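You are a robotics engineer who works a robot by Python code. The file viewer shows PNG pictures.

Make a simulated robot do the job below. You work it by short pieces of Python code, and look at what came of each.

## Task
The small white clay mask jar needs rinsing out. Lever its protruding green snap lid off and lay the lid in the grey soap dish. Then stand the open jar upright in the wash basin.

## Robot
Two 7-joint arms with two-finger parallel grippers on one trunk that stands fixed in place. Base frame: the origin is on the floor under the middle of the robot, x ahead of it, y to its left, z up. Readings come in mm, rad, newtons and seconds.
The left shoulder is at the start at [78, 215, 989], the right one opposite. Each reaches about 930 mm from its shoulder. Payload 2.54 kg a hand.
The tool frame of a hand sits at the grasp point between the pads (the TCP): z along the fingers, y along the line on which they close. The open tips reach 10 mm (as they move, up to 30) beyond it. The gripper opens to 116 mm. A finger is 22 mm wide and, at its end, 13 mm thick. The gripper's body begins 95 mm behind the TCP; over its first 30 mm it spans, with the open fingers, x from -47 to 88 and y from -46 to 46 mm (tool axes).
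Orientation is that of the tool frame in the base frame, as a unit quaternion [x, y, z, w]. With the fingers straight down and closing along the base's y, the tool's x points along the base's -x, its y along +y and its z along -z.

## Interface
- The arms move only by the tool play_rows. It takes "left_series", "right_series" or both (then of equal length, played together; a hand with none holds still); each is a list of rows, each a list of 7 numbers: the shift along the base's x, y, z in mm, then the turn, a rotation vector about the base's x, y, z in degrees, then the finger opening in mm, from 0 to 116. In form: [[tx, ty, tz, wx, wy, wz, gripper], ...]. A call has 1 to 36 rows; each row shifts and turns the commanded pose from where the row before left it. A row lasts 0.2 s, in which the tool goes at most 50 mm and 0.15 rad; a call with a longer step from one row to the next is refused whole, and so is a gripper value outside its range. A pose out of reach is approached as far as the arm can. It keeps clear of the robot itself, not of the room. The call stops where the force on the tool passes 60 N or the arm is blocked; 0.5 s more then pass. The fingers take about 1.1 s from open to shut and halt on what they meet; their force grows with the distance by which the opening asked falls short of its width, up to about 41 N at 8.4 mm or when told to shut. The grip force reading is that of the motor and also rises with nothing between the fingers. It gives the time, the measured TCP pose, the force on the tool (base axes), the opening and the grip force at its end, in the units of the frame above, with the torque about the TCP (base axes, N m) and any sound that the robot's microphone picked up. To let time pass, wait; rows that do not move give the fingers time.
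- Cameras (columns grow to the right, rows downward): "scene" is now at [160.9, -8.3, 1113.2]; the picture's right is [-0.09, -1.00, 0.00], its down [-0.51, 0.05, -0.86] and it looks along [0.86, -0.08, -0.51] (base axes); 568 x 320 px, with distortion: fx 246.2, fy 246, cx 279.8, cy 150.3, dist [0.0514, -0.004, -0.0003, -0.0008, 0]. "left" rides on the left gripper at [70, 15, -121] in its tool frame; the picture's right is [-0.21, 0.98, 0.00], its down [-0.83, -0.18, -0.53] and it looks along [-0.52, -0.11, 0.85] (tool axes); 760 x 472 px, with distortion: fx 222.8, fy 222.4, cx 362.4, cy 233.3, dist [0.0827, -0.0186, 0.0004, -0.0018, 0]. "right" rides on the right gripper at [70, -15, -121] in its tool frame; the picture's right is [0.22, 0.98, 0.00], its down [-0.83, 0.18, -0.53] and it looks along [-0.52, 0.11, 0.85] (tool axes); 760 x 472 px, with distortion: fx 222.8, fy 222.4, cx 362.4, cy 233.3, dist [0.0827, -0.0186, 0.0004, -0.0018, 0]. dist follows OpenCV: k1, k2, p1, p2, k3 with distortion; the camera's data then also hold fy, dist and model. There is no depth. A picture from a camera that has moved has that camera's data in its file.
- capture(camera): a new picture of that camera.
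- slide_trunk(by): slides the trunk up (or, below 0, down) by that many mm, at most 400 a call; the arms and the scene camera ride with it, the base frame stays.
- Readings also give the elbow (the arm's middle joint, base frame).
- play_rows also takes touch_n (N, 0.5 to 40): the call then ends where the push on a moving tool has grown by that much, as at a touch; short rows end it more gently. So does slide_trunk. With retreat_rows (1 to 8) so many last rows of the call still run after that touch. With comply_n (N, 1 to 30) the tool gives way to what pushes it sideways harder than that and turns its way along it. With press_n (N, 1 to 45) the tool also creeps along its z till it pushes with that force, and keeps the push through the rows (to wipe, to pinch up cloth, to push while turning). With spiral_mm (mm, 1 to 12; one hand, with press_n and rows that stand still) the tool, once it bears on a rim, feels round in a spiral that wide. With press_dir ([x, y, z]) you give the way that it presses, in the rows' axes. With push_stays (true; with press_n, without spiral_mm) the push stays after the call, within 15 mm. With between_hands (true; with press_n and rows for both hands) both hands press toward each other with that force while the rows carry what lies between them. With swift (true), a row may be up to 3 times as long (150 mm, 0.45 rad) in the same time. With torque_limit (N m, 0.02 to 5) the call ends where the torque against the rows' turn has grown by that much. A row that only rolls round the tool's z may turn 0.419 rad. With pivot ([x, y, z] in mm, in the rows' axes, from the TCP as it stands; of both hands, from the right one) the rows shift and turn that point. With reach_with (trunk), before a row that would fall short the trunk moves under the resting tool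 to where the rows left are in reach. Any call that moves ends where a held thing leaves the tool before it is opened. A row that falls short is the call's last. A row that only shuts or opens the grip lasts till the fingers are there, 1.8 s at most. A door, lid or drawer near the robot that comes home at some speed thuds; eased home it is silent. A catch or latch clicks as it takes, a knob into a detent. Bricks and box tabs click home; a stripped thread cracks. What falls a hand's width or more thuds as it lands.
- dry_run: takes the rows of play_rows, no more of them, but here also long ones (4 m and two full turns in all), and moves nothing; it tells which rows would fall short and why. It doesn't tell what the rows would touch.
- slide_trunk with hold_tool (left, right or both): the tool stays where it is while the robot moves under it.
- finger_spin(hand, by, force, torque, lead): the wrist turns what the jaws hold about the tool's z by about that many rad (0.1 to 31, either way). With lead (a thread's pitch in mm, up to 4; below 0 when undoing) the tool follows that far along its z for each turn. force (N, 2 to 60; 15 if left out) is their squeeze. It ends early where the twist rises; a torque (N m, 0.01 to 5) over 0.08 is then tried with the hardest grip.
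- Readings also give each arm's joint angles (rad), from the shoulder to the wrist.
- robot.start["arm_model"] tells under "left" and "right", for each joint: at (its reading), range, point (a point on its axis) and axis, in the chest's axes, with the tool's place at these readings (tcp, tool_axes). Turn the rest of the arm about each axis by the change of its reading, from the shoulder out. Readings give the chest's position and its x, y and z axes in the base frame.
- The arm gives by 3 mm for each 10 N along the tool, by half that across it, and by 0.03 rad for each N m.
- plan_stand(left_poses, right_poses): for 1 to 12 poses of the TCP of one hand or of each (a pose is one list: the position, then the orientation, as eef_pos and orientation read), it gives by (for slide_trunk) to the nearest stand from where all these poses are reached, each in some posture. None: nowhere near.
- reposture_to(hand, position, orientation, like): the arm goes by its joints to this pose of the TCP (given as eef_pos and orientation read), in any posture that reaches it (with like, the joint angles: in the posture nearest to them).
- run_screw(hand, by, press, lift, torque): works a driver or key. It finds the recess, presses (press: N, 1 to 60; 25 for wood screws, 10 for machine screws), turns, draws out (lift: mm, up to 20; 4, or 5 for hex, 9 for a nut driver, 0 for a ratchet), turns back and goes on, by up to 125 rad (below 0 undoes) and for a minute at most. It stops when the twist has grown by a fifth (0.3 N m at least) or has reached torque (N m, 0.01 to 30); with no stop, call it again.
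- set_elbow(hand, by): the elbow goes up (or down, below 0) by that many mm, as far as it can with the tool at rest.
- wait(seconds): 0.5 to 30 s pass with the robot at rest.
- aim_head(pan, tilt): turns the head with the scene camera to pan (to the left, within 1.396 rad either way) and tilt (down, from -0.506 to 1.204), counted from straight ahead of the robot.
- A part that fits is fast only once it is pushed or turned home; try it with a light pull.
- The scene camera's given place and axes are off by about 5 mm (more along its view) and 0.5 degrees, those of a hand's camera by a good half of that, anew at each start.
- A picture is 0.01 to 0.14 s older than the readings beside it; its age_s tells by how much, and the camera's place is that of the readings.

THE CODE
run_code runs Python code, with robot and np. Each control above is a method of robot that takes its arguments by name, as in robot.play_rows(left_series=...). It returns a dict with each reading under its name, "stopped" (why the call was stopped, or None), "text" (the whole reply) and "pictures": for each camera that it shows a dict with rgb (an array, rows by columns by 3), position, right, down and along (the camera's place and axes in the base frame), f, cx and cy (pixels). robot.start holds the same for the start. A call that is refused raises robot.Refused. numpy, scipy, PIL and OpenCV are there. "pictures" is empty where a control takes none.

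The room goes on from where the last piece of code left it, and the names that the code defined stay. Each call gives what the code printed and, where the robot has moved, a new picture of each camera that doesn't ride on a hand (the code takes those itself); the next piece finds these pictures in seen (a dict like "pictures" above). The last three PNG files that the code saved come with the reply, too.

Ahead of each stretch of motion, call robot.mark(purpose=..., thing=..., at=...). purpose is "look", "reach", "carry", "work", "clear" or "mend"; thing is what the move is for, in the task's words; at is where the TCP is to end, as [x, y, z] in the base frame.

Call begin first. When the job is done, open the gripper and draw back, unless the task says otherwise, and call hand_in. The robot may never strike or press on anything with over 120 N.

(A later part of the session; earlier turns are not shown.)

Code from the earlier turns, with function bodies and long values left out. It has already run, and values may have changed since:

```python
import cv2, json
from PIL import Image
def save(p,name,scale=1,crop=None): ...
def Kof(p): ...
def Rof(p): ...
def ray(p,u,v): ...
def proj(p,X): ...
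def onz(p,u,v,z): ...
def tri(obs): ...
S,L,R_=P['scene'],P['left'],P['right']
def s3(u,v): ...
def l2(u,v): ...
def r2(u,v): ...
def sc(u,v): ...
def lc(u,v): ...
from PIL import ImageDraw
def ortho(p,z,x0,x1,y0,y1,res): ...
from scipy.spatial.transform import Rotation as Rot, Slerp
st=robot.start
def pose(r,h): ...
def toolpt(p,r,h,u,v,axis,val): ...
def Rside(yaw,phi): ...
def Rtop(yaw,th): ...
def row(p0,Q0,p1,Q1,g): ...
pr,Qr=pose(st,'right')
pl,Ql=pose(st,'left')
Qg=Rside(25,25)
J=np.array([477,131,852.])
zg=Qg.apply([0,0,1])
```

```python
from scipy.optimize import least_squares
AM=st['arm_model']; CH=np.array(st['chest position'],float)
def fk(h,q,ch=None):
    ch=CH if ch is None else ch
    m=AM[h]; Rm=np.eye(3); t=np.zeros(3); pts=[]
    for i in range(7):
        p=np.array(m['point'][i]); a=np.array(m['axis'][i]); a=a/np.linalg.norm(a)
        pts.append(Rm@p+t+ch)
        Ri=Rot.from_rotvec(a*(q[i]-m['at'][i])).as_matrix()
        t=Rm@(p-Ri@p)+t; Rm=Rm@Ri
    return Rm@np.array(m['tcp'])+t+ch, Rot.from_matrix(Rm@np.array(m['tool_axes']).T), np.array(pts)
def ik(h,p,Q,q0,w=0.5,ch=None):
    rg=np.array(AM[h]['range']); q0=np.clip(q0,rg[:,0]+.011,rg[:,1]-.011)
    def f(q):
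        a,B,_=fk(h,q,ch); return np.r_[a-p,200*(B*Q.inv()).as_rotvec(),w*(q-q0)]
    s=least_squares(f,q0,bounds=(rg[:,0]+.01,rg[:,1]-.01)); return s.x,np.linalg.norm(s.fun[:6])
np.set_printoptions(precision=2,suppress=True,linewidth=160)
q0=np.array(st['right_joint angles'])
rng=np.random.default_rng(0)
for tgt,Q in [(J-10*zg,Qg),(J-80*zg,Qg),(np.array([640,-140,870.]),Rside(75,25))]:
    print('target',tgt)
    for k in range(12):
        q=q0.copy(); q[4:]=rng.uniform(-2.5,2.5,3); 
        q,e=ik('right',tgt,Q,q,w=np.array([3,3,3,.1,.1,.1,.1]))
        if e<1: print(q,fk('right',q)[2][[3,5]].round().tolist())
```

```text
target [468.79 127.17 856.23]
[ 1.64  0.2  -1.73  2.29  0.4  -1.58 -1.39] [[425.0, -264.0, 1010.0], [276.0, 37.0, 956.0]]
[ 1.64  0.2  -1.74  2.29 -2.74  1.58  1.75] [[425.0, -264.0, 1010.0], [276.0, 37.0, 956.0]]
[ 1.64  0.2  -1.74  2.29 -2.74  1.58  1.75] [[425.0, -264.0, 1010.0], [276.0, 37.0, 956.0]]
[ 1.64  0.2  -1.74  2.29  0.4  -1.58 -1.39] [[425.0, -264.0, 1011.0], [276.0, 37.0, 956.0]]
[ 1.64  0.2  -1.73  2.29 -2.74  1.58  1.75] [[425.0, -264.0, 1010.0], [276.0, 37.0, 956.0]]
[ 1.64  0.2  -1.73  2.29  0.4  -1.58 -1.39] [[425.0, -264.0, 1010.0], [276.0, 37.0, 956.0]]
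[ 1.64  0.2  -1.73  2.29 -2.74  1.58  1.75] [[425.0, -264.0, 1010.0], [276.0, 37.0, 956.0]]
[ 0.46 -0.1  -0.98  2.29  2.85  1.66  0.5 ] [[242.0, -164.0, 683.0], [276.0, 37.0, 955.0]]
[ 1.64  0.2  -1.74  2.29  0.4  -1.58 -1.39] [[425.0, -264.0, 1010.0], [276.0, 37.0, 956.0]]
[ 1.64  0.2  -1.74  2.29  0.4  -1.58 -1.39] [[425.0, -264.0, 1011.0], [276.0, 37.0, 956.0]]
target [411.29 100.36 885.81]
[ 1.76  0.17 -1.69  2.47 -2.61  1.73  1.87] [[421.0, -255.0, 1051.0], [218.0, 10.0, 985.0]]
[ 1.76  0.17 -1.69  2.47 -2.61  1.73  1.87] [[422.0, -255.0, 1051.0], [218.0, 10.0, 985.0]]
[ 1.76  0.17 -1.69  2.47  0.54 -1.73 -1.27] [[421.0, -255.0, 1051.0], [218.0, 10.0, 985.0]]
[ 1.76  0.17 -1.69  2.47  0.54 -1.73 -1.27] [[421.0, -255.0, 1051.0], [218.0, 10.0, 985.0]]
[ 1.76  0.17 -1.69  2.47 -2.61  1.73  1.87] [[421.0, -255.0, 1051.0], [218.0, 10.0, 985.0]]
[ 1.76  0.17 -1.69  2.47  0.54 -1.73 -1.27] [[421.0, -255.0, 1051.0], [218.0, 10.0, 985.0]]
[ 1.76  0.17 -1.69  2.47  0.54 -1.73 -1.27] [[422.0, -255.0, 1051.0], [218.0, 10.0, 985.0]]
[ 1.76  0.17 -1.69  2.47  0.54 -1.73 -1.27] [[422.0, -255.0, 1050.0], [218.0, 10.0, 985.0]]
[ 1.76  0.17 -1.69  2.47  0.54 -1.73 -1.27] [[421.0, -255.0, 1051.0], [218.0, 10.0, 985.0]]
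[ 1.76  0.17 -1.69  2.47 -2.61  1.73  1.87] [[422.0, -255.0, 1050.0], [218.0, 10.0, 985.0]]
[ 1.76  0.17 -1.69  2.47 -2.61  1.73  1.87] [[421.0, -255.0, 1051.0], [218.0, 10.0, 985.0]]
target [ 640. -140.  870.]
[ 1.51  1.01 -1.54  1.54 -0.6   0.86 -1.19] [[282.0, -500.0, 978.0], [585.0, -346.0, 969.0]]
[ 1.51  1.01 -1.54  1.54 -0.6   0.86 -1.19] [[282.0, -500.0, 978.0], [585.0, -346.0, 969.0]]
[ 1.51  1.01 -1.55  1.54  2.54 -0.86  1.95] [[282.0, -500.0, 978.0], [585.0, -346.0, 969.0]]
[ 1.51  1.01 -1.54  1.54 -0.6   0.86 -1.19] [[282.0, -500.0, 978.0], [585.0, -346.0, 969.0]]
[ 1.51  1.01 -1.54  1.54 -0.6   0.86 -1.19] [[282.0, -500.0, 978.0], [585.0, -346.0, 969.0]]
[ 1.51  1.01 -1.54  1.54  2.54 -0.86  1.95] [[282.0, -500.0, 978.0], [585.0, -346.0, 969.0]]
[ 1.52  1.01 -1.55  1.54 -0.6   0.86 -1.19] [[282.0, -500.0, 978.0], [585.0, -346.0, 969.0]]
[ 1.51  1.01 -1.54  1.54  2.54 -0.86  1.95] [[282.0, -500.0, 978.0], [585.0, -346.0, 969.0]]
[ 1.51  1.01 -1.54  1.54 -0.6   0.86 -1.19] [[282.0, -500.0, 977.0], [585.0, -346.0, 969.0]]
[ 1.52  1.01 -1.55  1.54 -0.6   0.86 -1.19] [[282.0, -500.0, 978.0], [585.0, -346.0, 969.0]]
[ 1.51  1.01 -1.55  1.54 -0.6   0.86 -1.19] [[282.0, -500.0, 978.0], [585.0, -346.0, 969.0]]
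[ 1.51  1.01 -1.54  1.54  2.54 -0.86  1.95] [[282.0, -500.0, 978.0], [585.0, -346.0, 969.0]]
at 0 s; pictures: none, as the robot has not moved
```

```python
def ike(h,p,Q,q0,ez,ch=None):
    def f(q):
        a,B,pts=fk(h,q,ch); return np.r_[a-p,200*(B*Q.inv()).as_rotvec(),.3*(pts[3][2]-ez),.05*(q-q0)]
    s=least_squares(f,q0); return s.x,np.linalg.norm(s.fun[:6])
qB=np.array([1.76,0.17,-1.69,2.47,-2.61,1.73,1.87])
for yaw in [15,25,35]:
  Q=Rside(yaw,25); z=Q.apply([0,0,1])
  for d in [10,70]:
    for ez in [1030,1080,1130,1180]:
        q,e=ike('right',J-d*z,Q,qB,ez); print(yaw,d,q,fk('right',q)[2][[3,5]].round().tolist())
for yaw in [0,15,25,35]:
  Q=Rside(yaw,25)
  for p in [[720,-130,870],[680,-130,1010],[477,100,1010]]:
    for ez in [1080,1150]:
        q,e=ike('right',np.array(p),Q,qB,ez); print(yaw,p,q,fk('right',q)[2][[3,5]].round().tolist())
```

```text
15 10 [ 1.7   0.06 -1.76  2.22 -2.64  1.75  1.91] [[427.0, -215.0, 1030.0], [263.0, 73.0, 955.0]]
15 10 [ 1.85  0.02 -1.85  2.22 -2.55  1.67  2.05] [[417.0, -203.0, 1080.0], [263.0, 73.0, 955.0]]
15 10 [ 2.01 -0.03 -1.93  2.22 -2.46  1.57  2.18] [[398.0, -186.0, 1130.0], [263.0, 73.0, 955.0]]
15 10 [ 2.18 -0.1  -2.02  2.22 -2.38  1.44  2.33] [[368.0, -160.0, 1180.0], [263.0, 73.0, 955.0]]
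15 70 [ 1.69  0.01 -1.66  2.35 -2.57  1.94  1.93] [[427.0, -199.0, 1030.0], [210.0, 59.0, 981.0]]
15 70 [ 1.84 -0.01 -1.73  2.35 -2.47  1.85  2.07] [[417.0, -193.0, 1080.0], [210.0, 59.0, 981.0]]
15 70 [ 2.   -0.04 -1.8   2.35 -2.38  1.75  2.19] [[398.0, -182.0, 1130.0], [210.0, 59.0, 981.0]]
15 70 [ 2.17 -0.08 -1.87  2.35 -2.29  1.61  2.32] [[369.0, -167.0, 1180.0], [210.0, 59.0, 981.0]]
25 10 [ 1.7   0.19 -1.78  2.29 -2.72  1.55  1.81] [[424.0, -260.0, 1030.0], [276.0, 37.0, 955.0]]
25 10 [ 1.85  0.15 -1.88  2.29 -2.66  1.49  1.95] [[416.0, -247.0, 1080.0], [276.0, 37.0, 955.0]]
25 10 [ 2.01  0.09 -1.97  2.29 -2.61  1.4   2.1 ] [[399.0, -228.0, 1130.0], [276.0, 37.0, 955.0]]
25 10 [ 2.18  0.01 -2.07  2.29 -2.56  1.3   2.26] [[372.0, -200.0, 1180.0], [276.0, 37.0, 955.0]]
25 70 [ 1.7   0.18 -1.67  2.45 -2.65  1.73  1.81] [[424.0, -259.0, 1030.0], [226.0, 14.0, 981.0]]
25 70 [ 1.85  0.16 -1.76  2.45 -2.58  1.65  1.95] [[415.0, -251.0, 1080.0], [226.0, 14.0, 981.0]]
25 70 [ 2.    0.12 -1.85  2.45 -2.53  1.56  2.08] [[399.0, -239.0, 1130.0], [226.0, 14.0, 981.0]]
25 70 [ 2.17  0.07 -1.93  2.45 -2.48  1.46  2.22] [[373.0, -220.0, 1180.0], [226.0, 14.0, 981.0]]
35 10 [ 1.71  0.32 -1.79  2.33 -2.77  1.31  1.7 ] [[415.0, -307.0, 1030.0], [295.0, 4.0, 955.0]]
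35 10 [ 1.86  0.28 -1.91  2.33 -2.75  1.26  1.85] [[408.0, -293.0, 1080.0], [295.0, 4.0, 955.0]]
35 10 [ 2.02  0.21 -2.03  2.33 -2.74  1.19  2.02] [[395.0, -272.0, 1130.0], [295.0, 4.0, 955.0]]
35 10 [ 2.18  0.12 -2.14  2.33 -2.74  1.12  2.21] [[371.0, -241.0, 1180.0], [295.0, 4.0, 955.0]]
35 70 [ 1.7   0.38 -1.7   2.5  -2.71  1.45  1.68] [[409.0, -325.0, 1030.0], [251.0, -28.0, 981.0]]
35 70 [ 1.86  0.35 -1.81  2.5  -2.68  1.39  1.82] [[402.0, -316.0, 1080.0], [251.0, -28.0, 981.0]]
35 70 [ 2.02  0.3  -1.92  2.5  -2.67  1.31  1.97] [[388.0, -301.0, 1130.0], [251.0, -28.0, 981.0]]
35 70 [ 2.18  0.24 -2.03  2.5  -2.67  1.23  2.13] [[365.0, -279.0, 1180.0], [251.0, -28.0, 981.0]]
0 [720, -130, 870] [ 1.93  0.65 -2.07  1.89 -2.63  1.04  1.73] [[353.0, -413.0, 1080.0], [507.0, -130.0, 969.0]]
0 [720, -130, 870] [ 2.16  0.5  -2.38  1.89 -2.6   0.92  1.99] [[348.0, -371.0, 1150.0], [507.0, -130.0, 969.0]]
0 [680, -130, 1010] [ 1.92  0.76 -1.63  1.97 -2.35  1.28  1.35] [[331.0, -441.0, 1080.0], [467.0, -130.0, 1109.0]]
0 [680, -130, 1010] [ 2.22  0.7  -1.99  1.97 -2.27  1.11  1.52] [[306.0, -427.0, 1150.0], [467.0, -130.0, 1109.0]]
0 [477, 100, 1010] [ 1.82  0.02 -1.35  2.08 -2.35  2.07  1.74] [[417.0, -203.0, 1080.0], [264.0, 100.0, 1109.0]]
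0 [477, 100, 1010] [ 2.05  0.05 -1.5   2.08 -2.16  1.89  1.9 ] [[390.0, -214.0, 1150.0], [264.0, 100.0, 1109.0]]
15 [720, -130, 870] [ 1.97  0.77 -2.13  1.89 -2.67  0.69  1.59] [[326.0, -446.0, 1080.0], [514.0, -185.0, 969.0]]
15 [720, -130, 870] [ 2.2   0.61 -2.47  1.89 -2.81  0.59  1.98] [[326.0, -404.0, 1150.0], [514.0, -185.0, 969.0]]
15 [680, -130, 1010] [ 1.98  0.89 -1.71  1.97 -2.22  0.94  1.12] [[296.0, -474.0, 1080.0], [474.0, -185.0, 1109.0]]
15 [680, -130, 1010] [ 2.3   0.81 -2.11  1.97 -2.2   0.75  1.3 ] [[274.0, -457.0, 1150.0], [474.0, -185.0, 1109.0]]
15 [477, 100, 1010] [ 1.82  0.19 -1.34  2.21 -2.34  1.8   1.61] [[414.0, -263.0, 1080.0], [271.0, 45.0, 1109.0]]
15 [477, 100, 1010] [ 2.05  0.23 -1.51  2.21 -2.21  1.63  1.76] [[384.0, -274.0, 1150.0], [271.0, 45.0, 1109.0]]
25 [720, -130, 870] [ 1.99  0.82 -2.17  1.84 -2.64  0.44  1.45] [[312.0, -460.0, 1080.0], [527.0, -220.0, 969.0]]
25 [720, -130, 870] [ 2.23  0.65 -2.53  1.84 -3.04  0.36  2.08] [[316.0, -417.0, 1150.0], [527.0, -220.0, 969.0]]
25 [680, -130, 1010] [ 2.02  0.95 -1.77  1.93 -2.04  0.72  0.87] [[279.0, -488.0, 1080.0], [487.0, -220.0, 1109.0]]
25 [680, -130, 1010] [ 2.35  0.86 -2.19  1.93 -2.03  0.51  1.05] [[258.0, -469.0, 1150.0], [487.0, -220.0, 1109.0]]
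25 [477, 100, 1010] [ 1.83  0.32 -1.35  2.27 -2.32  1.58  1.5 ] [[404.0, -307.0, 1080.0], [284.0, 10.0, 1109.0]]
25 [477, 100, 1010] [ 2.07  0.35 -1.55  2.27 -2.23  1.4   1.66] [[373.0, -316.0, 1150.0], [284.0, 10.0, 1109.0]]
35 [720, -130, 870] [ 2.    0.85 -2.21  1.77 -2.37  0.19  1.1 ] [[305.0, -466.0, 1080.0], [546.0, -252.0, 969.0]]
35 [720, -130, 870] [ 2.24  0.66 -2.59  1.77 -3.8   0.16  2.74] [[312.0, -421.0, 1150.0], [546.0, -252.0, 969.0]]
35 [680, -130, 1010] [ 2.04  0.98 -1.82  1.86 -1.71  0.56  0.47] [[268.0, -495.0, 1080.0], [506.0, -252.0, 1109.0]]
35 [680, -130, 1010] [ 2.38  0.88 -2.27  1.86 -1.57  0.33  0.51] [[251.0, -474.0, 1150.0], [506.0, -252.0, 1109.0]]
35 [477, 100, 1010] [ 1.85  0.45 -1.38  2.3  -2.28  1.33  1.38] [[389.0, -350.0, 1080.0], [303.0, -22.0, 1109.0]]
35 [477, 100, 1010] [ 2.1   0.47 -1.6   2.3  -2.23  1.15  1.54] [[356.0, -356.0, 1150.0], [303.0, -22.0, 1109.0]]
at 0 s; pictures: none, as the robot has not moved
```

```python
ZC=833.
def hand_spheres(p,Q,op):
    e=np.interp(op,[0,60,90,116],[20,15,9,0]); Sx=[]
    for s in (-1,1):
        for x in(-5,5):
            for z in(4,-5): Sx.append([x,s*(op/2+7),z+e,6.5])
        for z in(-15,-41,-67): Sx.append([0,s*(op/2+18),z+e,15])
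        Sx.append([0,s*(op/4+26),-85+e/2,15])
    for z in(-115,):
        for x in(-27,0,30,68):
            for y in(-26,0,26): Sx.append([x,y,z,21])
    for y in(-15,15): Sx.append([80,y,-138,25])
    for z in(-145,-180,-235): Sx.append([0,0,z,50])
    Sx=np.array(Sx,float); return np.c_[p+Q.apply(Sx[:,:3]),Sx[:,3]]
def rrect(x,y,x0,x1,y0,y1,r):
    qx=np.abs(x-(x0+x1)/2)-((x1-x0)/2-r); qy=np.abs(y-(y0+y1)/2)-((y1-y0)/2-r)
    return np.hypot(np.maximum(qx,0),np.maximum(qy,0))+np.minimum(np.maximum(qx,qy),0)-r
prof=np.array([[-45,833],[-25,860],[-10,905],[0,940],[-3,951],[-18,951],[-40,900],[-70,862],[-100,851],[-260,847]],float)
profd=np.vstack([np.linspace(a,b,25) for a,b in zip(prof[:-1],prof[1:])])
def clear(Sp):
    d=rrect(Sp[:,0],Sp[:,1],440,950,-570,53,85)
    b=np.hypot(d[:,None]-profd[:,0],Sp[:,2:3]-profd[:,1]).min(1)-Sp[:,3]
    c=np.hypot(np.maximum(385-Sp[:,0],0),np.maximum(Sp[:,2]-ZC,0))-Sp[:,3]
    w=(990-Sp[:,0]-Sp[:,1])/2**.5-Sp[:,3]
    return np.array([b.min(),c.min(),w.min()]).round()
def hh(A,B): return round((np.linalg.norm(A[:,None,:3]-B[None,:,:3],axis=2)-A[:,None,3]-B[None,:,3]).min())
def bez(pts,s):
    pts=[np.array(p,float) for p in pts]
    while len(pts)>1: pts=[a+(b-a)*s for a,b in zip(pts[:-1],pts[1:])]
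    return pts[0]
def ease(n,k=3):
    v=np.minimum(np.minimum(np.arange(1,n+1),np.arange(n,0,-1))/k,1); return np.cumsum(v)/v.sum()
def rows_of(p0,Q0,path):
    out=[]
    for p,Q,g in path: out.append(row(p0,Q0,p,Q,g)); p0,Q0=np.array(p,float),Q
    return out
def line(p0,Q0,p1,Q1,g0,g1,n,via=[],k=3):
    rv=(Q1*Q0.inv()).as_rotvec()
    return [(bez([p0,*via,p1],s),Rot.from_rotvec(rv*s)*Q0,g1) for s in ease(n,k)]
def mx(rows): r=np.array(rows); return np.linalg.norm(r[:,:3],axis=1).max().round(1),np.radians(np.linalg.norm(r[:,3:6],axis=1).max()).round(3)
YAW=22; Qg=Rside(YAW,25); zg=Qg.apply([0,0,1]); av=np.array([np.cos(np.radians(YAW)),np.sin(np.radians(YAW)),0]); cv=np.array([-av[1],av[0],0]); Z=np.array([0,0,1.])
pre=J-62*av+52*Z
q1,e=ike('right',pre,Qg,qB,1150); print(q1)
n=28; pathR=[]
_,Qa,_=fk('right',q0)
for s in ease(n):
    p,Q,pts=fk('right',q0+(q1-q0)*s); pathR.append((bez([pr,[345,40,1030],[385,95,950],pre],s),Q,96))
pathR[-1]=(pre,Qg,96)
Qt=Rtop(YAW,15); preL=np.array([505,175,1000.])
pathL=line(pl,Ql,preL,Qt,116,88,n)
q=q0
for a,b in zip(pathR,pathL):
    A,B=hand_spheres(*a),hand_spheres(*b); q,e=ik('right',a[0],a[1],q)
    print(a[0].round(),clear(A),clear(B),hh(A,B),q,round(e,1),fk('right',q)[2][[3,5]].round().tolist())
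rR,rL=rows_of(pr,Qr,pathR),rows_of(pl,Ql,pathL); print(mx(rR),mx(rL))
print(robot.dry_run(left_series=rL,right_series=rR)['text'])
```

```text
[ 2.06  0.1  -1.78  2.42 -2.41  1.59  2.09]
[ 325.  -74. 1077.] [153. 232. 459.] [189. 214. 174.] 183 [ 2.13  0.54 -1.14  1.92 -0.82  2.   -1.43] 0.0 [[336.0, -378.0, 1162.0], [321.0, -73.0, 1312.0]]
[ 326.  -65. 1073.] [146. 227. 448.] [186. 212. 173.] 172 [ 2.16  0.52 -1.17  1.93 -0.84  1.97 -1.33] 0.0 [[335.0, -372.0, 1170.0], [315.0, -61.0, 1308.0]]
[ 329.  -53. 1067.] [136. 220. 432.] [181. 209. 171.] 156 [ 2.2   0.49 -1.22  1.94 -0.87  1.93 -1.19] 0.0 [[332.0, -362.0, 1181.0], [307.0, -44.0, 1301.0]]
[ 332.  -40. 1061.] [126. 213. 418.] [175. 207. 170.] 143 [ 2.24  0.46 -1.26  1.95 -0.9   1.9  -1.05] 0.0 [[329.0, -352.0, 1193.0], [298.0, -28.0, 1293.0]]
[ 335.  -28. 1054.] [118. 207. 405.] [170. 204. 168.] 131 [ 2.27  0.42 -1.31  1.97 -0.94  1.86 -0.9 ] 0.0 [[325.0, -341.0, 1204.0], [290.0, -12.0, 1285.0]]
[ 338.  -17. 1048.] [111. 202. 394.] [165. 201. 167.] 120 [ 2.31  0.39 -1.34  1.98 -0.97  1.82 -0.76] 0.0 [[321.0, -330.0, 1214.0], [282.0, 2.0, 1275.0]]
[ 341.   -6. 1041.] [106. 198. 384.] [160. 199. 165.] 112 [ 2.34  0.36 -1.38  1.99 -1.    1.79 -0.62] 0.0 [[317.0, -319.0, 1224.0], [274.0, 16.0, 1265.0]]
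[ 344.    4. 1034.] [100. 189. 376.] [155. 196. 164.] 104 [ 2.37  0.33 -1.42  2.   -1.04  1.75 -0.47] 0.0 [[312.0, -308.0, 1233.0], [266.0, 28.0, 1254.0]]
[ 348.   13. 1027.] [ 96. 179. 370.] [150. 193. 162.] 97 [ 2.4   0.29 -1.45  2.02 -1.07  1.71 -0.33] 0.0 [[308.0, -297.0, 1241.0], [258.0, 40.0, 1242.0]]
[ 352.   23. 1020.] [ 92. 167. 365.] [145. 190. 159.] 89 [ 2.42  0.26 -1.48  2.03 -1.11  1.68 -0.18] 0.0 [[303.0, -286.0, 1249.0], [250.0, 50.0, 1230.0]]
[ 355.   31. 1012.] [ 88. 156. 361.] [141. 188. 157.] 83 [ 2.45  0.23 -1.51  2.05 -1.15  1.64 -0.04] 0.0 [[298.0, -275.0, 1255.0], [243.0, 59.0, 1217.0]]
[ 359.   39. 1005.] [ 84. 144. 358.] [136. 185. 154.] 79 [ 2.47  0.2  -1.54  2.07 -1.19  1.61  0.11] 0.0 [[294.0, -265.0, 1261.0], [237.0, 66.0, 1204.0]]
[363.  47. 998.] [ 80. 132. 356.] [131. 182. 151.] 76 [ 2.49  0.17 -1.57  2.09 -1.23  1.57  0.26] 0.0 [[289.0, -254.0, 1266.0], [230.0, 72.0, 1190.0]]
[367.  54. 990.] [ 76. 121. 355.] [126. 180. 149.] 76 [ 2.51  0.14 -1.59  2.11 -1.28  1.54  0.41] 0.0 [[285.0, -244.0, 1270.0], [225.0, 77.0, 1176.0]]
[371.  61. 983.] [ 72. 110. 353.] [122. 177. 146.] 76 [ 2.52  0.11 -1.62  2.13 -1.33  1.5   0.56] 0.0 [[282.0, -235.0, 1274.0], [219.0, 81.0, 1162.0]]
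[375.  67. 976.] [ 67. 100. 350.] [117. 175. 143.] 78 [ 2.54  0.09 -1.64  2.15 -1.38  1.47  0.72] 0.0 [[279.0, -226.0, 1276.0], [215.0, 83.0, 1147.0]]
[379.  73. 968.] [ 62.  90. 349.] [113. 172. 141.] 81 [ 2.54  0.06 -1.66  2.17 -1.44  1.45  0.87] 0.0 [[278.0, -217.0, 1278.0], [211.0, 84.0, 1133.0]]
[383.  78. 961.] [ 56.  81. 350.] [108. 169. 138.] 85 [ 2.55  0.04 -1.68  2.2  -1.51  1.42  1.03] 0.0 [[277.0, -210.0, 1278.0], [208.0, 83.0, 1118.0]]
[387.  83. 954.] [ 50.  73. 351.] [104. 167. 135.] 90 [ 2.55  0.02 -1.7   2.22 -1.58  1.4   1.19] 0.0 [[278.0, -203.0, 1277.0], [206.0, 82.0, 1104.0]]
[391.  88. 947.] [ 45.  67. 340.] [100. 164. 133.] 93 [ 2.54  0.01 -1.73  2.25 -1.65  1.39  1.34] 0.0 [[280.0, -197.0, 1275.0], [204.0, 78.0, 1090.0]]
[395.  92. 940.] [ 41.  62. 329.] [ 95. 162. 130.] 96 [ 2.52 -0.01 -1.75  2.27 -1.74  1.38  1.5 ] 0.0 [[285.0, -193.0, 1272.0], [204.0, 74.0, 1076.0]]
[399.  96. 934.] [ 36.  58. 320.] [ 91. 159. 127.] 97 [ 2.5  -0.02 -1.77  2.3  -1.82  1.38  1.65] 0.0 [[291.0, -190.0, 1267.0], [204.0, 69.0, 1062.0]]
[403.  99. 927.] [ 30.  56. 311.] [ 87. 156. 124.] 99 [ 2.47 -0.02 -1.79  2.32 -1.92  1.38  1.79] 0.0 [[299.0, -188.0, 1260.0], [206.0, 62.0, 1049.0]]
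[407. 102. 921.] [ 25.  55. 304.] [ 83. 154. 122.] 102 [ 2.44 -0.02 -1.82  2.35 -2.02  1.39  1.93] 0.0 [[309.0, -189.0, 1252.0], [208.0, 55.0, 1037.0]]
[411. 104. 915.] [ 22.  54. 298.] [ 80. 151. 119.] 104 [ 2.4  -0.01 -1.84  2.37 -2.12  1.4   2.05] 0.0 [[320.0, -192.0, 1242.0], [212.0, 47.0, 1025.0]]
[416. 106. 909.] [ 23.  55. 292.] [ 76. 149. 116.] 107 [ 2.35  0.01 -1.87  2.4  -2.23  1.41  2.17] 0.0 [[332.0, -198.0, 1230.0], [216.0, 38.0, 1014.0]]
[418. 107. 906.] [ 23.  55. 289.] [ 73. 147. 114.] 110 [ 2.32  0.02 -1.89  2.41 -2.3   1.41  2.24] 0.0 [[341.0, -204.0, 1222.0], [220.0, 31.0, 1007.0]]
[420. 108. 904.] [ 24.  55. 288.] [ 72. 146. 113.] 109 [ 2.3   0.03 -1.9   2.42 -2.33  1.41  2.27] 0.0 [[345.0, -207.0, 1217.0], [222.0, 28.0, 1003.0]]
(np.float64(14.5), np.float64(0.151)) (np.float64(5.3), np.float64(0.018))
right hand would fall short: row 9, 10, 11, 12, 13, 14, 15, 16, 17, 18, 19, 20, 21, 22, 23, 24 (row 9: the arm would meet the robot's body; short by 15.0 mm and 0.157 rad; another posture of the arm reaches the last pose; with reach_with the robot looks for a place from which the rows are in reach)
at 0 s; pictures: scene
```

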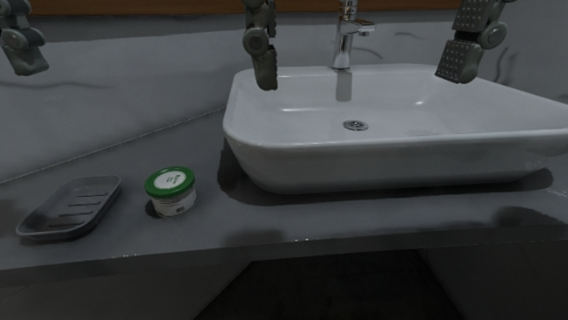

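```python
pre=J-52*av+50*Z
q1,e=ike('right',pre,Qg,qB,1150)
n=29; pathR=[]
for s in ease(n):
    p,Q,pts=fk('right',q0+(q1-q0)*s); pathR.append((bez([pr,[440,-20,1060],[440,100,990],pre],s),Q,96))
pathR[-1]=(pre,Qg,96)
preL=np.array([512,190,1000.])
pathL=line(pl,Ql,preL,Qt,116,88,n,via=[[490,260,1050]])
q=q0
for a,b in zip(pathR,pathL):
    A,B=hand_spheres(*a),hand_spheres(*b)
    print(a[0].round(),clear(A),clear(B),hh(A,B),(a[0]-a[1].apply([0,0,235])).round())
rR,rL=rows_of(pr,Qr,pathR),rows_of(pl,Ql,pathL); print(mx(rR),mx(rL))
d=robot.dry_run(left_series=rL,right_series=rR); print(d)
```

```text
[ 328.  -77. 1078.] [152. 233. 459.] [190. 214. 172.] 186 [ 324.  -75. 1313.]
[ 336.  -72. 1077.] [142. 229. 446.] [188. 213. 169.] 179 [ 325.  -68. 1311.]
[ 348.  -65. 1074.] [129. 224. 428.] [186. 212. 163.] 169 [ 326.  -57. 1308.]
[ 358.  -57. 1071.] [118. 221. 411.] [183. 210. 159.] 162 [ 326.  -46. 1303.]
[ 368.  -49. 1067.] [111. 218. 396.] [180. 208. 154.] 155 [ 325.  -34. 1298.]
[ 377.  -41. 1063.] [105. 212. 383.] [177. 207. 149.] 149 [ 323.  -23. 1292.]
[ 385.  -32. 1059.] [101. 204. 371.] [174. 205. 145.] 145 [ 320.  -12. 1284.]
[ 393.  -24. 1055.] [ 98. 195. 361.] [171. 203. 141.] 129 [ 317.   -1. 1276.]
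[ 399.  -15. 1050.] [ 96. 186. 353.] [168. 201. 138.] 114 [ 313.   10. 1267.]
[ 405.   -6. 1044.] [ 94. 177. 346.] [165. 199. 134.] 101 [ 308.   20. 1257.]
[ 410.    3. 1039.] [ 87. 167. 340.] [162. 196. 129.] 90 [ 303.   29. 1246.]
[ 415.   12. 1033.] [ 79. 157. 336.] [158. 194. 126.] 80 [ 297.   38. 1234.]
[ 419.   21. 1026.] [ 73. 148. 332.] [155. 192. 122.] 73 [ 291.   46. 1222.]
[ 423.   30. 1020.] [ 68. 139. 330.] [151. 189. 118.] 67 [ 285.   53. 1209.]
[ 425.   38. 1013.] [ 67. 130. 328.] [147. 187. 115.] 63 [ 279.   59. 1196.]
[ 428.   47. 1006.] [ 67. 121. 325.] [144. 184. 112.] 62 [ 273.   64. 1182.]
[430.  55. 998.] [ 69. 112. 322.] [140. 181. 110.] 62 [ 267.   68. 1168.]
[431.  63. 991.] [ 62. 104. 322.] [135. 178. 107.] 64 [ 261.   70. 1153.]
[432.  70. 983.] [ 53.  96. 323.] [131. 176. 105.] 68 [ 256.   72. 1138.]
[433.  77. 975.] [ 44.  90. 321.] [127. 173. 103.] 74 [ 251.   72. 1123.]
[433.  84. 966.] [ 35.  84. 311.] [122. 170. 102.] 81 [ 246.   72. 1107.]
[433.  90. 958.] [ 26.  79. 303.] [117. 167. 100.] 88 [ 242.   70. 1092.]
[433.  95. 949.] [ 19.  74. 295.] [112. 163.  99.] 97 [ 238.   66. 1076.]
[433. 100. 940.] [ 15.  70. 289.] [107. 160.  98.] 104 [ 235.   62. 1061.]
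[432. 104. 931.] [ 10.  65. 285.] [102. 157.  98.] 106 [ 233.   56. 1046.]
[431. 107. 921.] [  9.  61. 281.] [ 96. 153.  98.] 109 [ 231.   49. 1031.]
[430. 110. 912.] [ 14.  57. 279.] [ 90. 150.  97.] 112 [ 231.   41. 1016.]
[429. 111. 905.] [ 18.  55. 279.] [ 86. 147.  98.] 116 [ 231.   35. 1006.]
[429. 112. 902.] [ 20.  53. 279.] [ 84. 146.  98.] 115 [ 231.   32. 1001.]
(np.float64(13.9), np.float64(0.147)) (np.float64(6.3), np.float64(0.017))
{'stopped': None, 'text': 'every row is in reach', 'every row is in reach': '', 'pictures': {}}
at 0 s; pictures: scene
```

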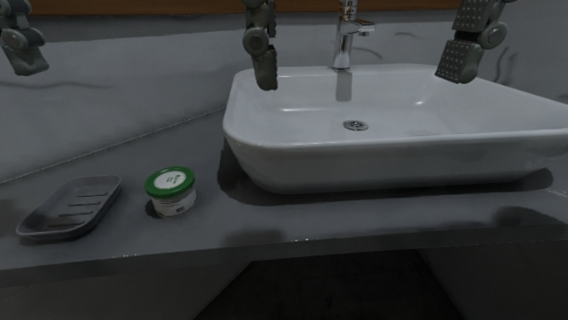

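```python
n=26; pathR=[]
for s in ease(n)*0.88:
    p,Q,pts=fk('right',q0+(q1-q0)*s); pathR.append((bez([pr,[440,-25,1060],[440,140,990],pre+[0,5,0]],s),Q,96))
preL=np.array([512,190,990.])
pathL=line(pl,Ql,preL,Qt,116,88,n,via=[[490,270,1050]])
print(np.min([np.r_[clear(hand_spheres(*a)),clear(hand_spheres(*b)),hh(hand_spheres(*a),hand_spheres(*b))] for a,b in zip(pathR,pathL)],axis=0))
rR,rL=rows_of(pr,Qr,pathR),rows_of(pl,Ql,pathL); print(mx(rR),mx(rL))
d=robot.dry_run(left_series=rL,right_series=rR); print(d['text'])
def caps(sc=2):
    global S,L,R_
    S,L,R_=[robot.capture(camera=c)['pictures'][c] for c in ['scene','left','right']]
    save(L,'l.png',sc); save(R_,'r.png',sc)
S0,L0,R0=S,L,R_
if d['text'].startswith('every'):
    robot.mark(purpose='reach',thing='clay mask jar',at=[468,127,856])
    r=robot.play_rows(left_series=rL,right_series=rR); print(r['text'])
    cmdR=pathR[-1]; cmdL=pathL[-1]; print(cmdR[0],cmdR[1].as_quat())
    caps()
```

```text
[ 21.  66. 275.  79. 136.  96.  57.]
(np.float64(13.7), np.float64(0.145)) (np.float64(8.1), np.float64(0.019))
every row is in reach
time: 5.7
left_eef_pos: [512.0, 190.2, 990.9]
left_orientation: [-0.191, 0.973, -0.023, -0.127]
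left_force: [0.1, -0.2, -0.9]
left_ft_torque: [0.02, 0.01, -0.01]
left_opening: 87.7
left_gripper_force: 0.0
left_joint angles: [-0.775, 2.512, 1.005, 1.461, 2.41, -1.745, 1.073]
left_elbow: [289.2, 409.5, 1187.9]
right_eef_pos: [433.1, 116.9, 932.1]
right_orientation: [0.825, 0.258, 0.501, 0.041]
right_force: [0.0, 0.5, -0.4]
right_ft_torque: [0.05, -0.02, 0.0]
right_opening: 95.8
right_gripper_force: 0.1
right_joint angles: [2.548, -0.049, -1.901, 2.258, -1.974, 1.229, 1.888]
right_elbow: [278.6, -179.8, 1274.2]
left joints allow a turn about the tool's z of: [4.189, -1.92]
right joints allow a turn about the tool's z of: [1.571, -0.698]
trunk travel left (down, up): [-226.0, 63.0]
chest position: [48.9, 0.4, 988.8]
chest axes: [[1.0, 0.0, -0.0001], [0.0, 1.0, -0.0001], [0.0001, 0.0001, 1.0]]
head pan, tilt: [-0.089, 0.534]
[432.16 117.35 932.85] [0.83 0.26 0.5  0.04]
at 6 s; pictures: scene, l.png, r.png
```

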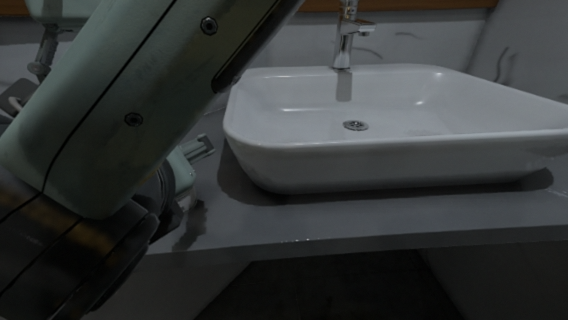

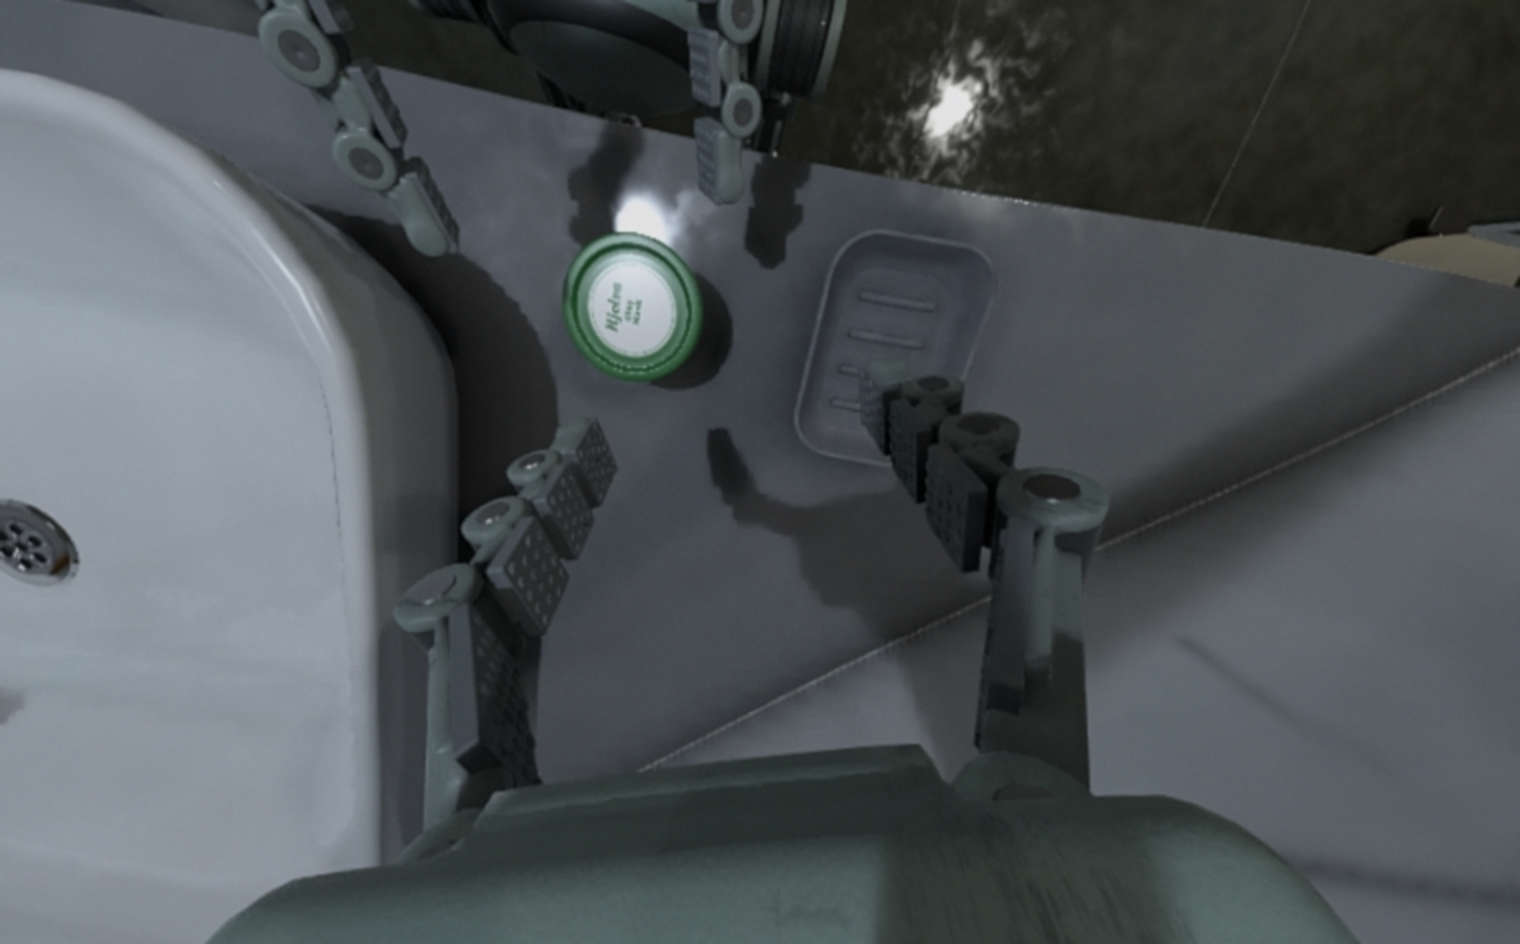

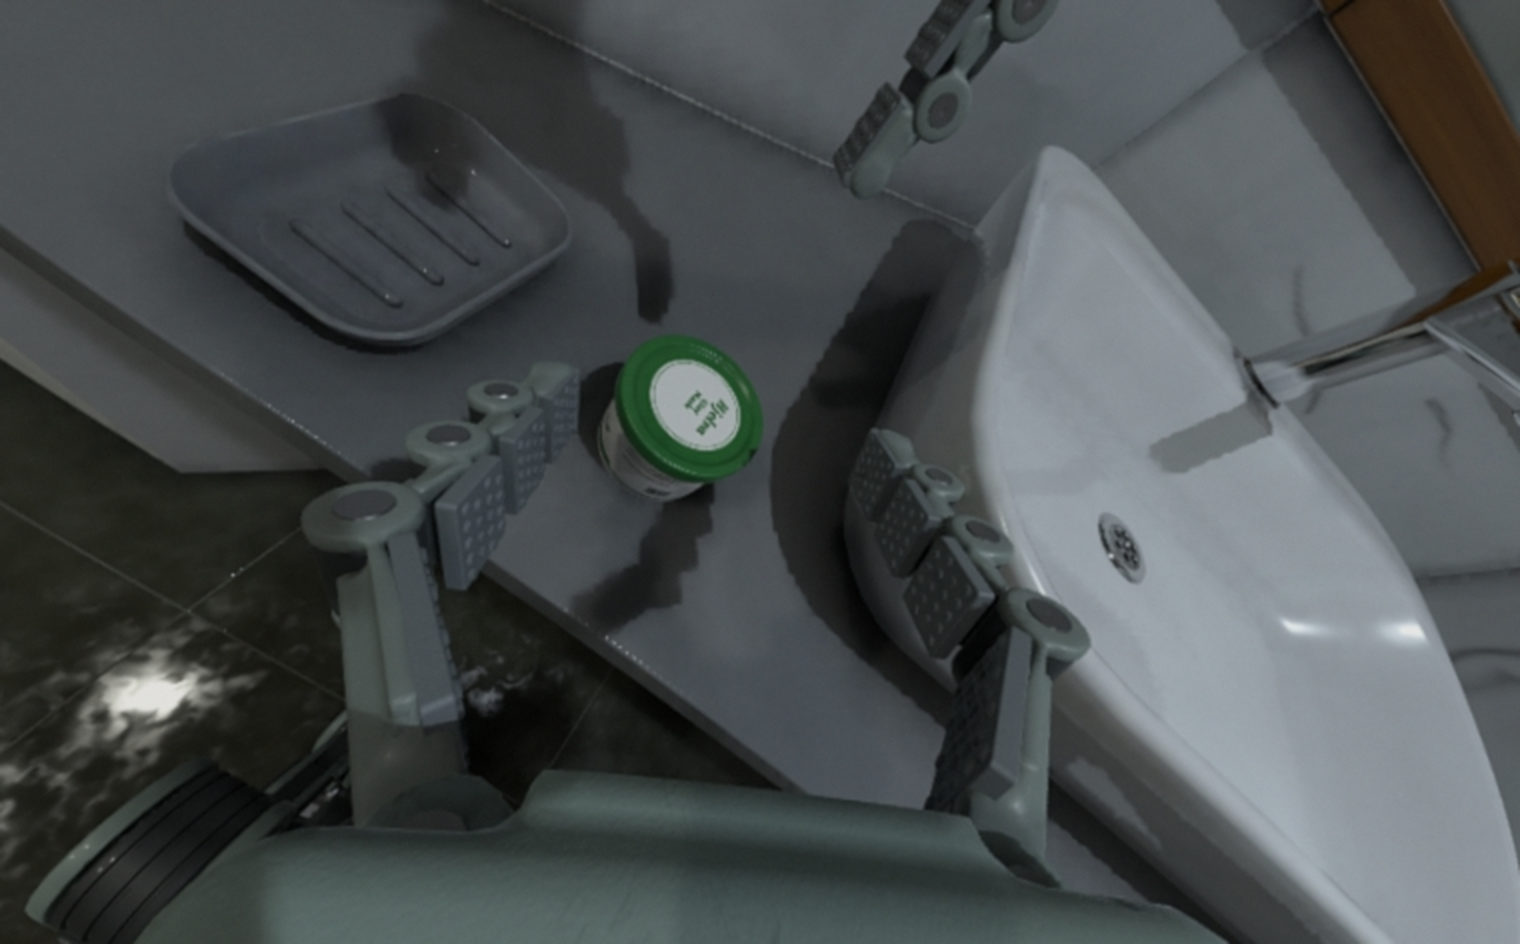

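```python
L1,R1,r1=L,R_,r
print('label',tri([l2(633,306),r2(695,405),(L0,295,215.6),(S0,169.6,179.2)]), tri([l2(633,306),r2(695,405)]))
print('ribs',tri([l2(863,296),r2(397,301)]),tri([l2(852,334),r2(437,280)]),tri([l2(932,307),r2(297,223)]),tri([l2(833,404),r2(507,242)]))
print('drain',tri([l2(26,543),r2(1123,547),(R0,248.75,304.75),(S0,355.3,125)]))
for n_,uv,x in [('tip a',(864,368),11),('tip b',(862,420),-11),('k1',(931,384),11),('k2',(980,425),12),('k3',(1051,487),13),('tip2a',(596,418),11),('tip2b',(618,468),-11)]:
    print(n_,toolpt(L,r,'left',uv[0]/2-.25,uv[1]/2-.25,0,x))
for n_,uv,x in [('tip a',(580,372),11),('tip b',(578,428),-11),('k1',(500,390),11),('k3',(364,505),13),('tip2a',(872,430),11),('tip2b',(849,482),-11)]:
    print(n_,toolpt(R_,r,'right',uv[0]/2-.25,uv[1]/2-.25,0,x))
def circ(c,rad,z,n=90): t=np.linspace(0,2*np.pi,n); return np.c_[c[0]+rad*np.cos(t),c[1]+rad*np.sin(t),np.full(n,z)]
def over(p,ctr,half,sc,curves,g=.7):
    u,v=proj(p,ctr)[0].round().astype(int); im=Image.fromarray((255*(p['rgb']/255.)**g).astype(np.uint8)).crop((u-half,v-half,u+half,v+half)).resize((2*half*sc,2*half*sc),Image.BICUBIC)
    d=ImageDraw.Draw(im)
    for C in curves:
        for a,b in (proj(p,C)-[u-half,v-half]+.5)*sc: d.ellipse([a-1,b-1,a+1,b+1],fill='red')
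    return np.array(im)
c=[476.5,131]; cs=[circ(c,35.5,883),circ(c,35.5,875),circ(c,32,833)]
Image.fromarray(np.hstack([over(R_,[*c,865],55,8,cs),over(L,[*c,865],55,8,cs)])).save('a.png')
Image.fromarray(np.hstack([over(S0,[*c,865],36,12,cs),over(L0,[*c,865],36,12,cs)])).save('b.png')
```

```text
label (array([475.2, 130.6, 885.2]), [array([1.1, 0.9]), array([0.6, 1.1]), array([-0.4, -0.3]), array([-0.3, -0.4])]) (array([474.3, 130.9, 887.5]), [array([ 0.9, -0. ]), array([1. , 0.4])])
ribs (array([445.8, 251.9, 841.9]), [array([ 0.7, -0.3]), array([1.2, 0.5])]) (array([466.8, 252.1, 840.9]), [array([ 1.1, -0.4]), array([1.7, 0.8])]) (array([445. , 291.9, 843.5]), [array([ 1.4, -0.6]), array([2.6, 1.2])]) (array([509.5, 251.8, 841.6]), [array([ 1.1, -0.3]), array([1.6, 0.8])])
drain (array([ 698.4, -247.6,  859.2]), [array([ 3.8, -0.3]), array([-0. ,  0.5]), array([1.7, 0.3]), array([ 2. , -1.1])])
tip a [11.  48.3 19.9]
tip b [-11.   47.9  25.5]
k1 [11.  61.2 -1.3]
k2 [ 12.   61.6 -28.9]
k3 [ 13.   61.3 -54.8]
tip2a [ 11.  -45.7  24.2]
tip2b [-11.  -45.4  24.4]
tip a [ 11.  -49.9  11.9]
tip b [-11.  -50.6  15.1]
k1 [ 11.  -64.4 -10.5]
k3 [ 13.  -63.5 -63. ]
tip2a [11.  47.9 13. ]
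tip2b [-11.  48.  13.]
at 6 s; pictures: a.png, b.png
```

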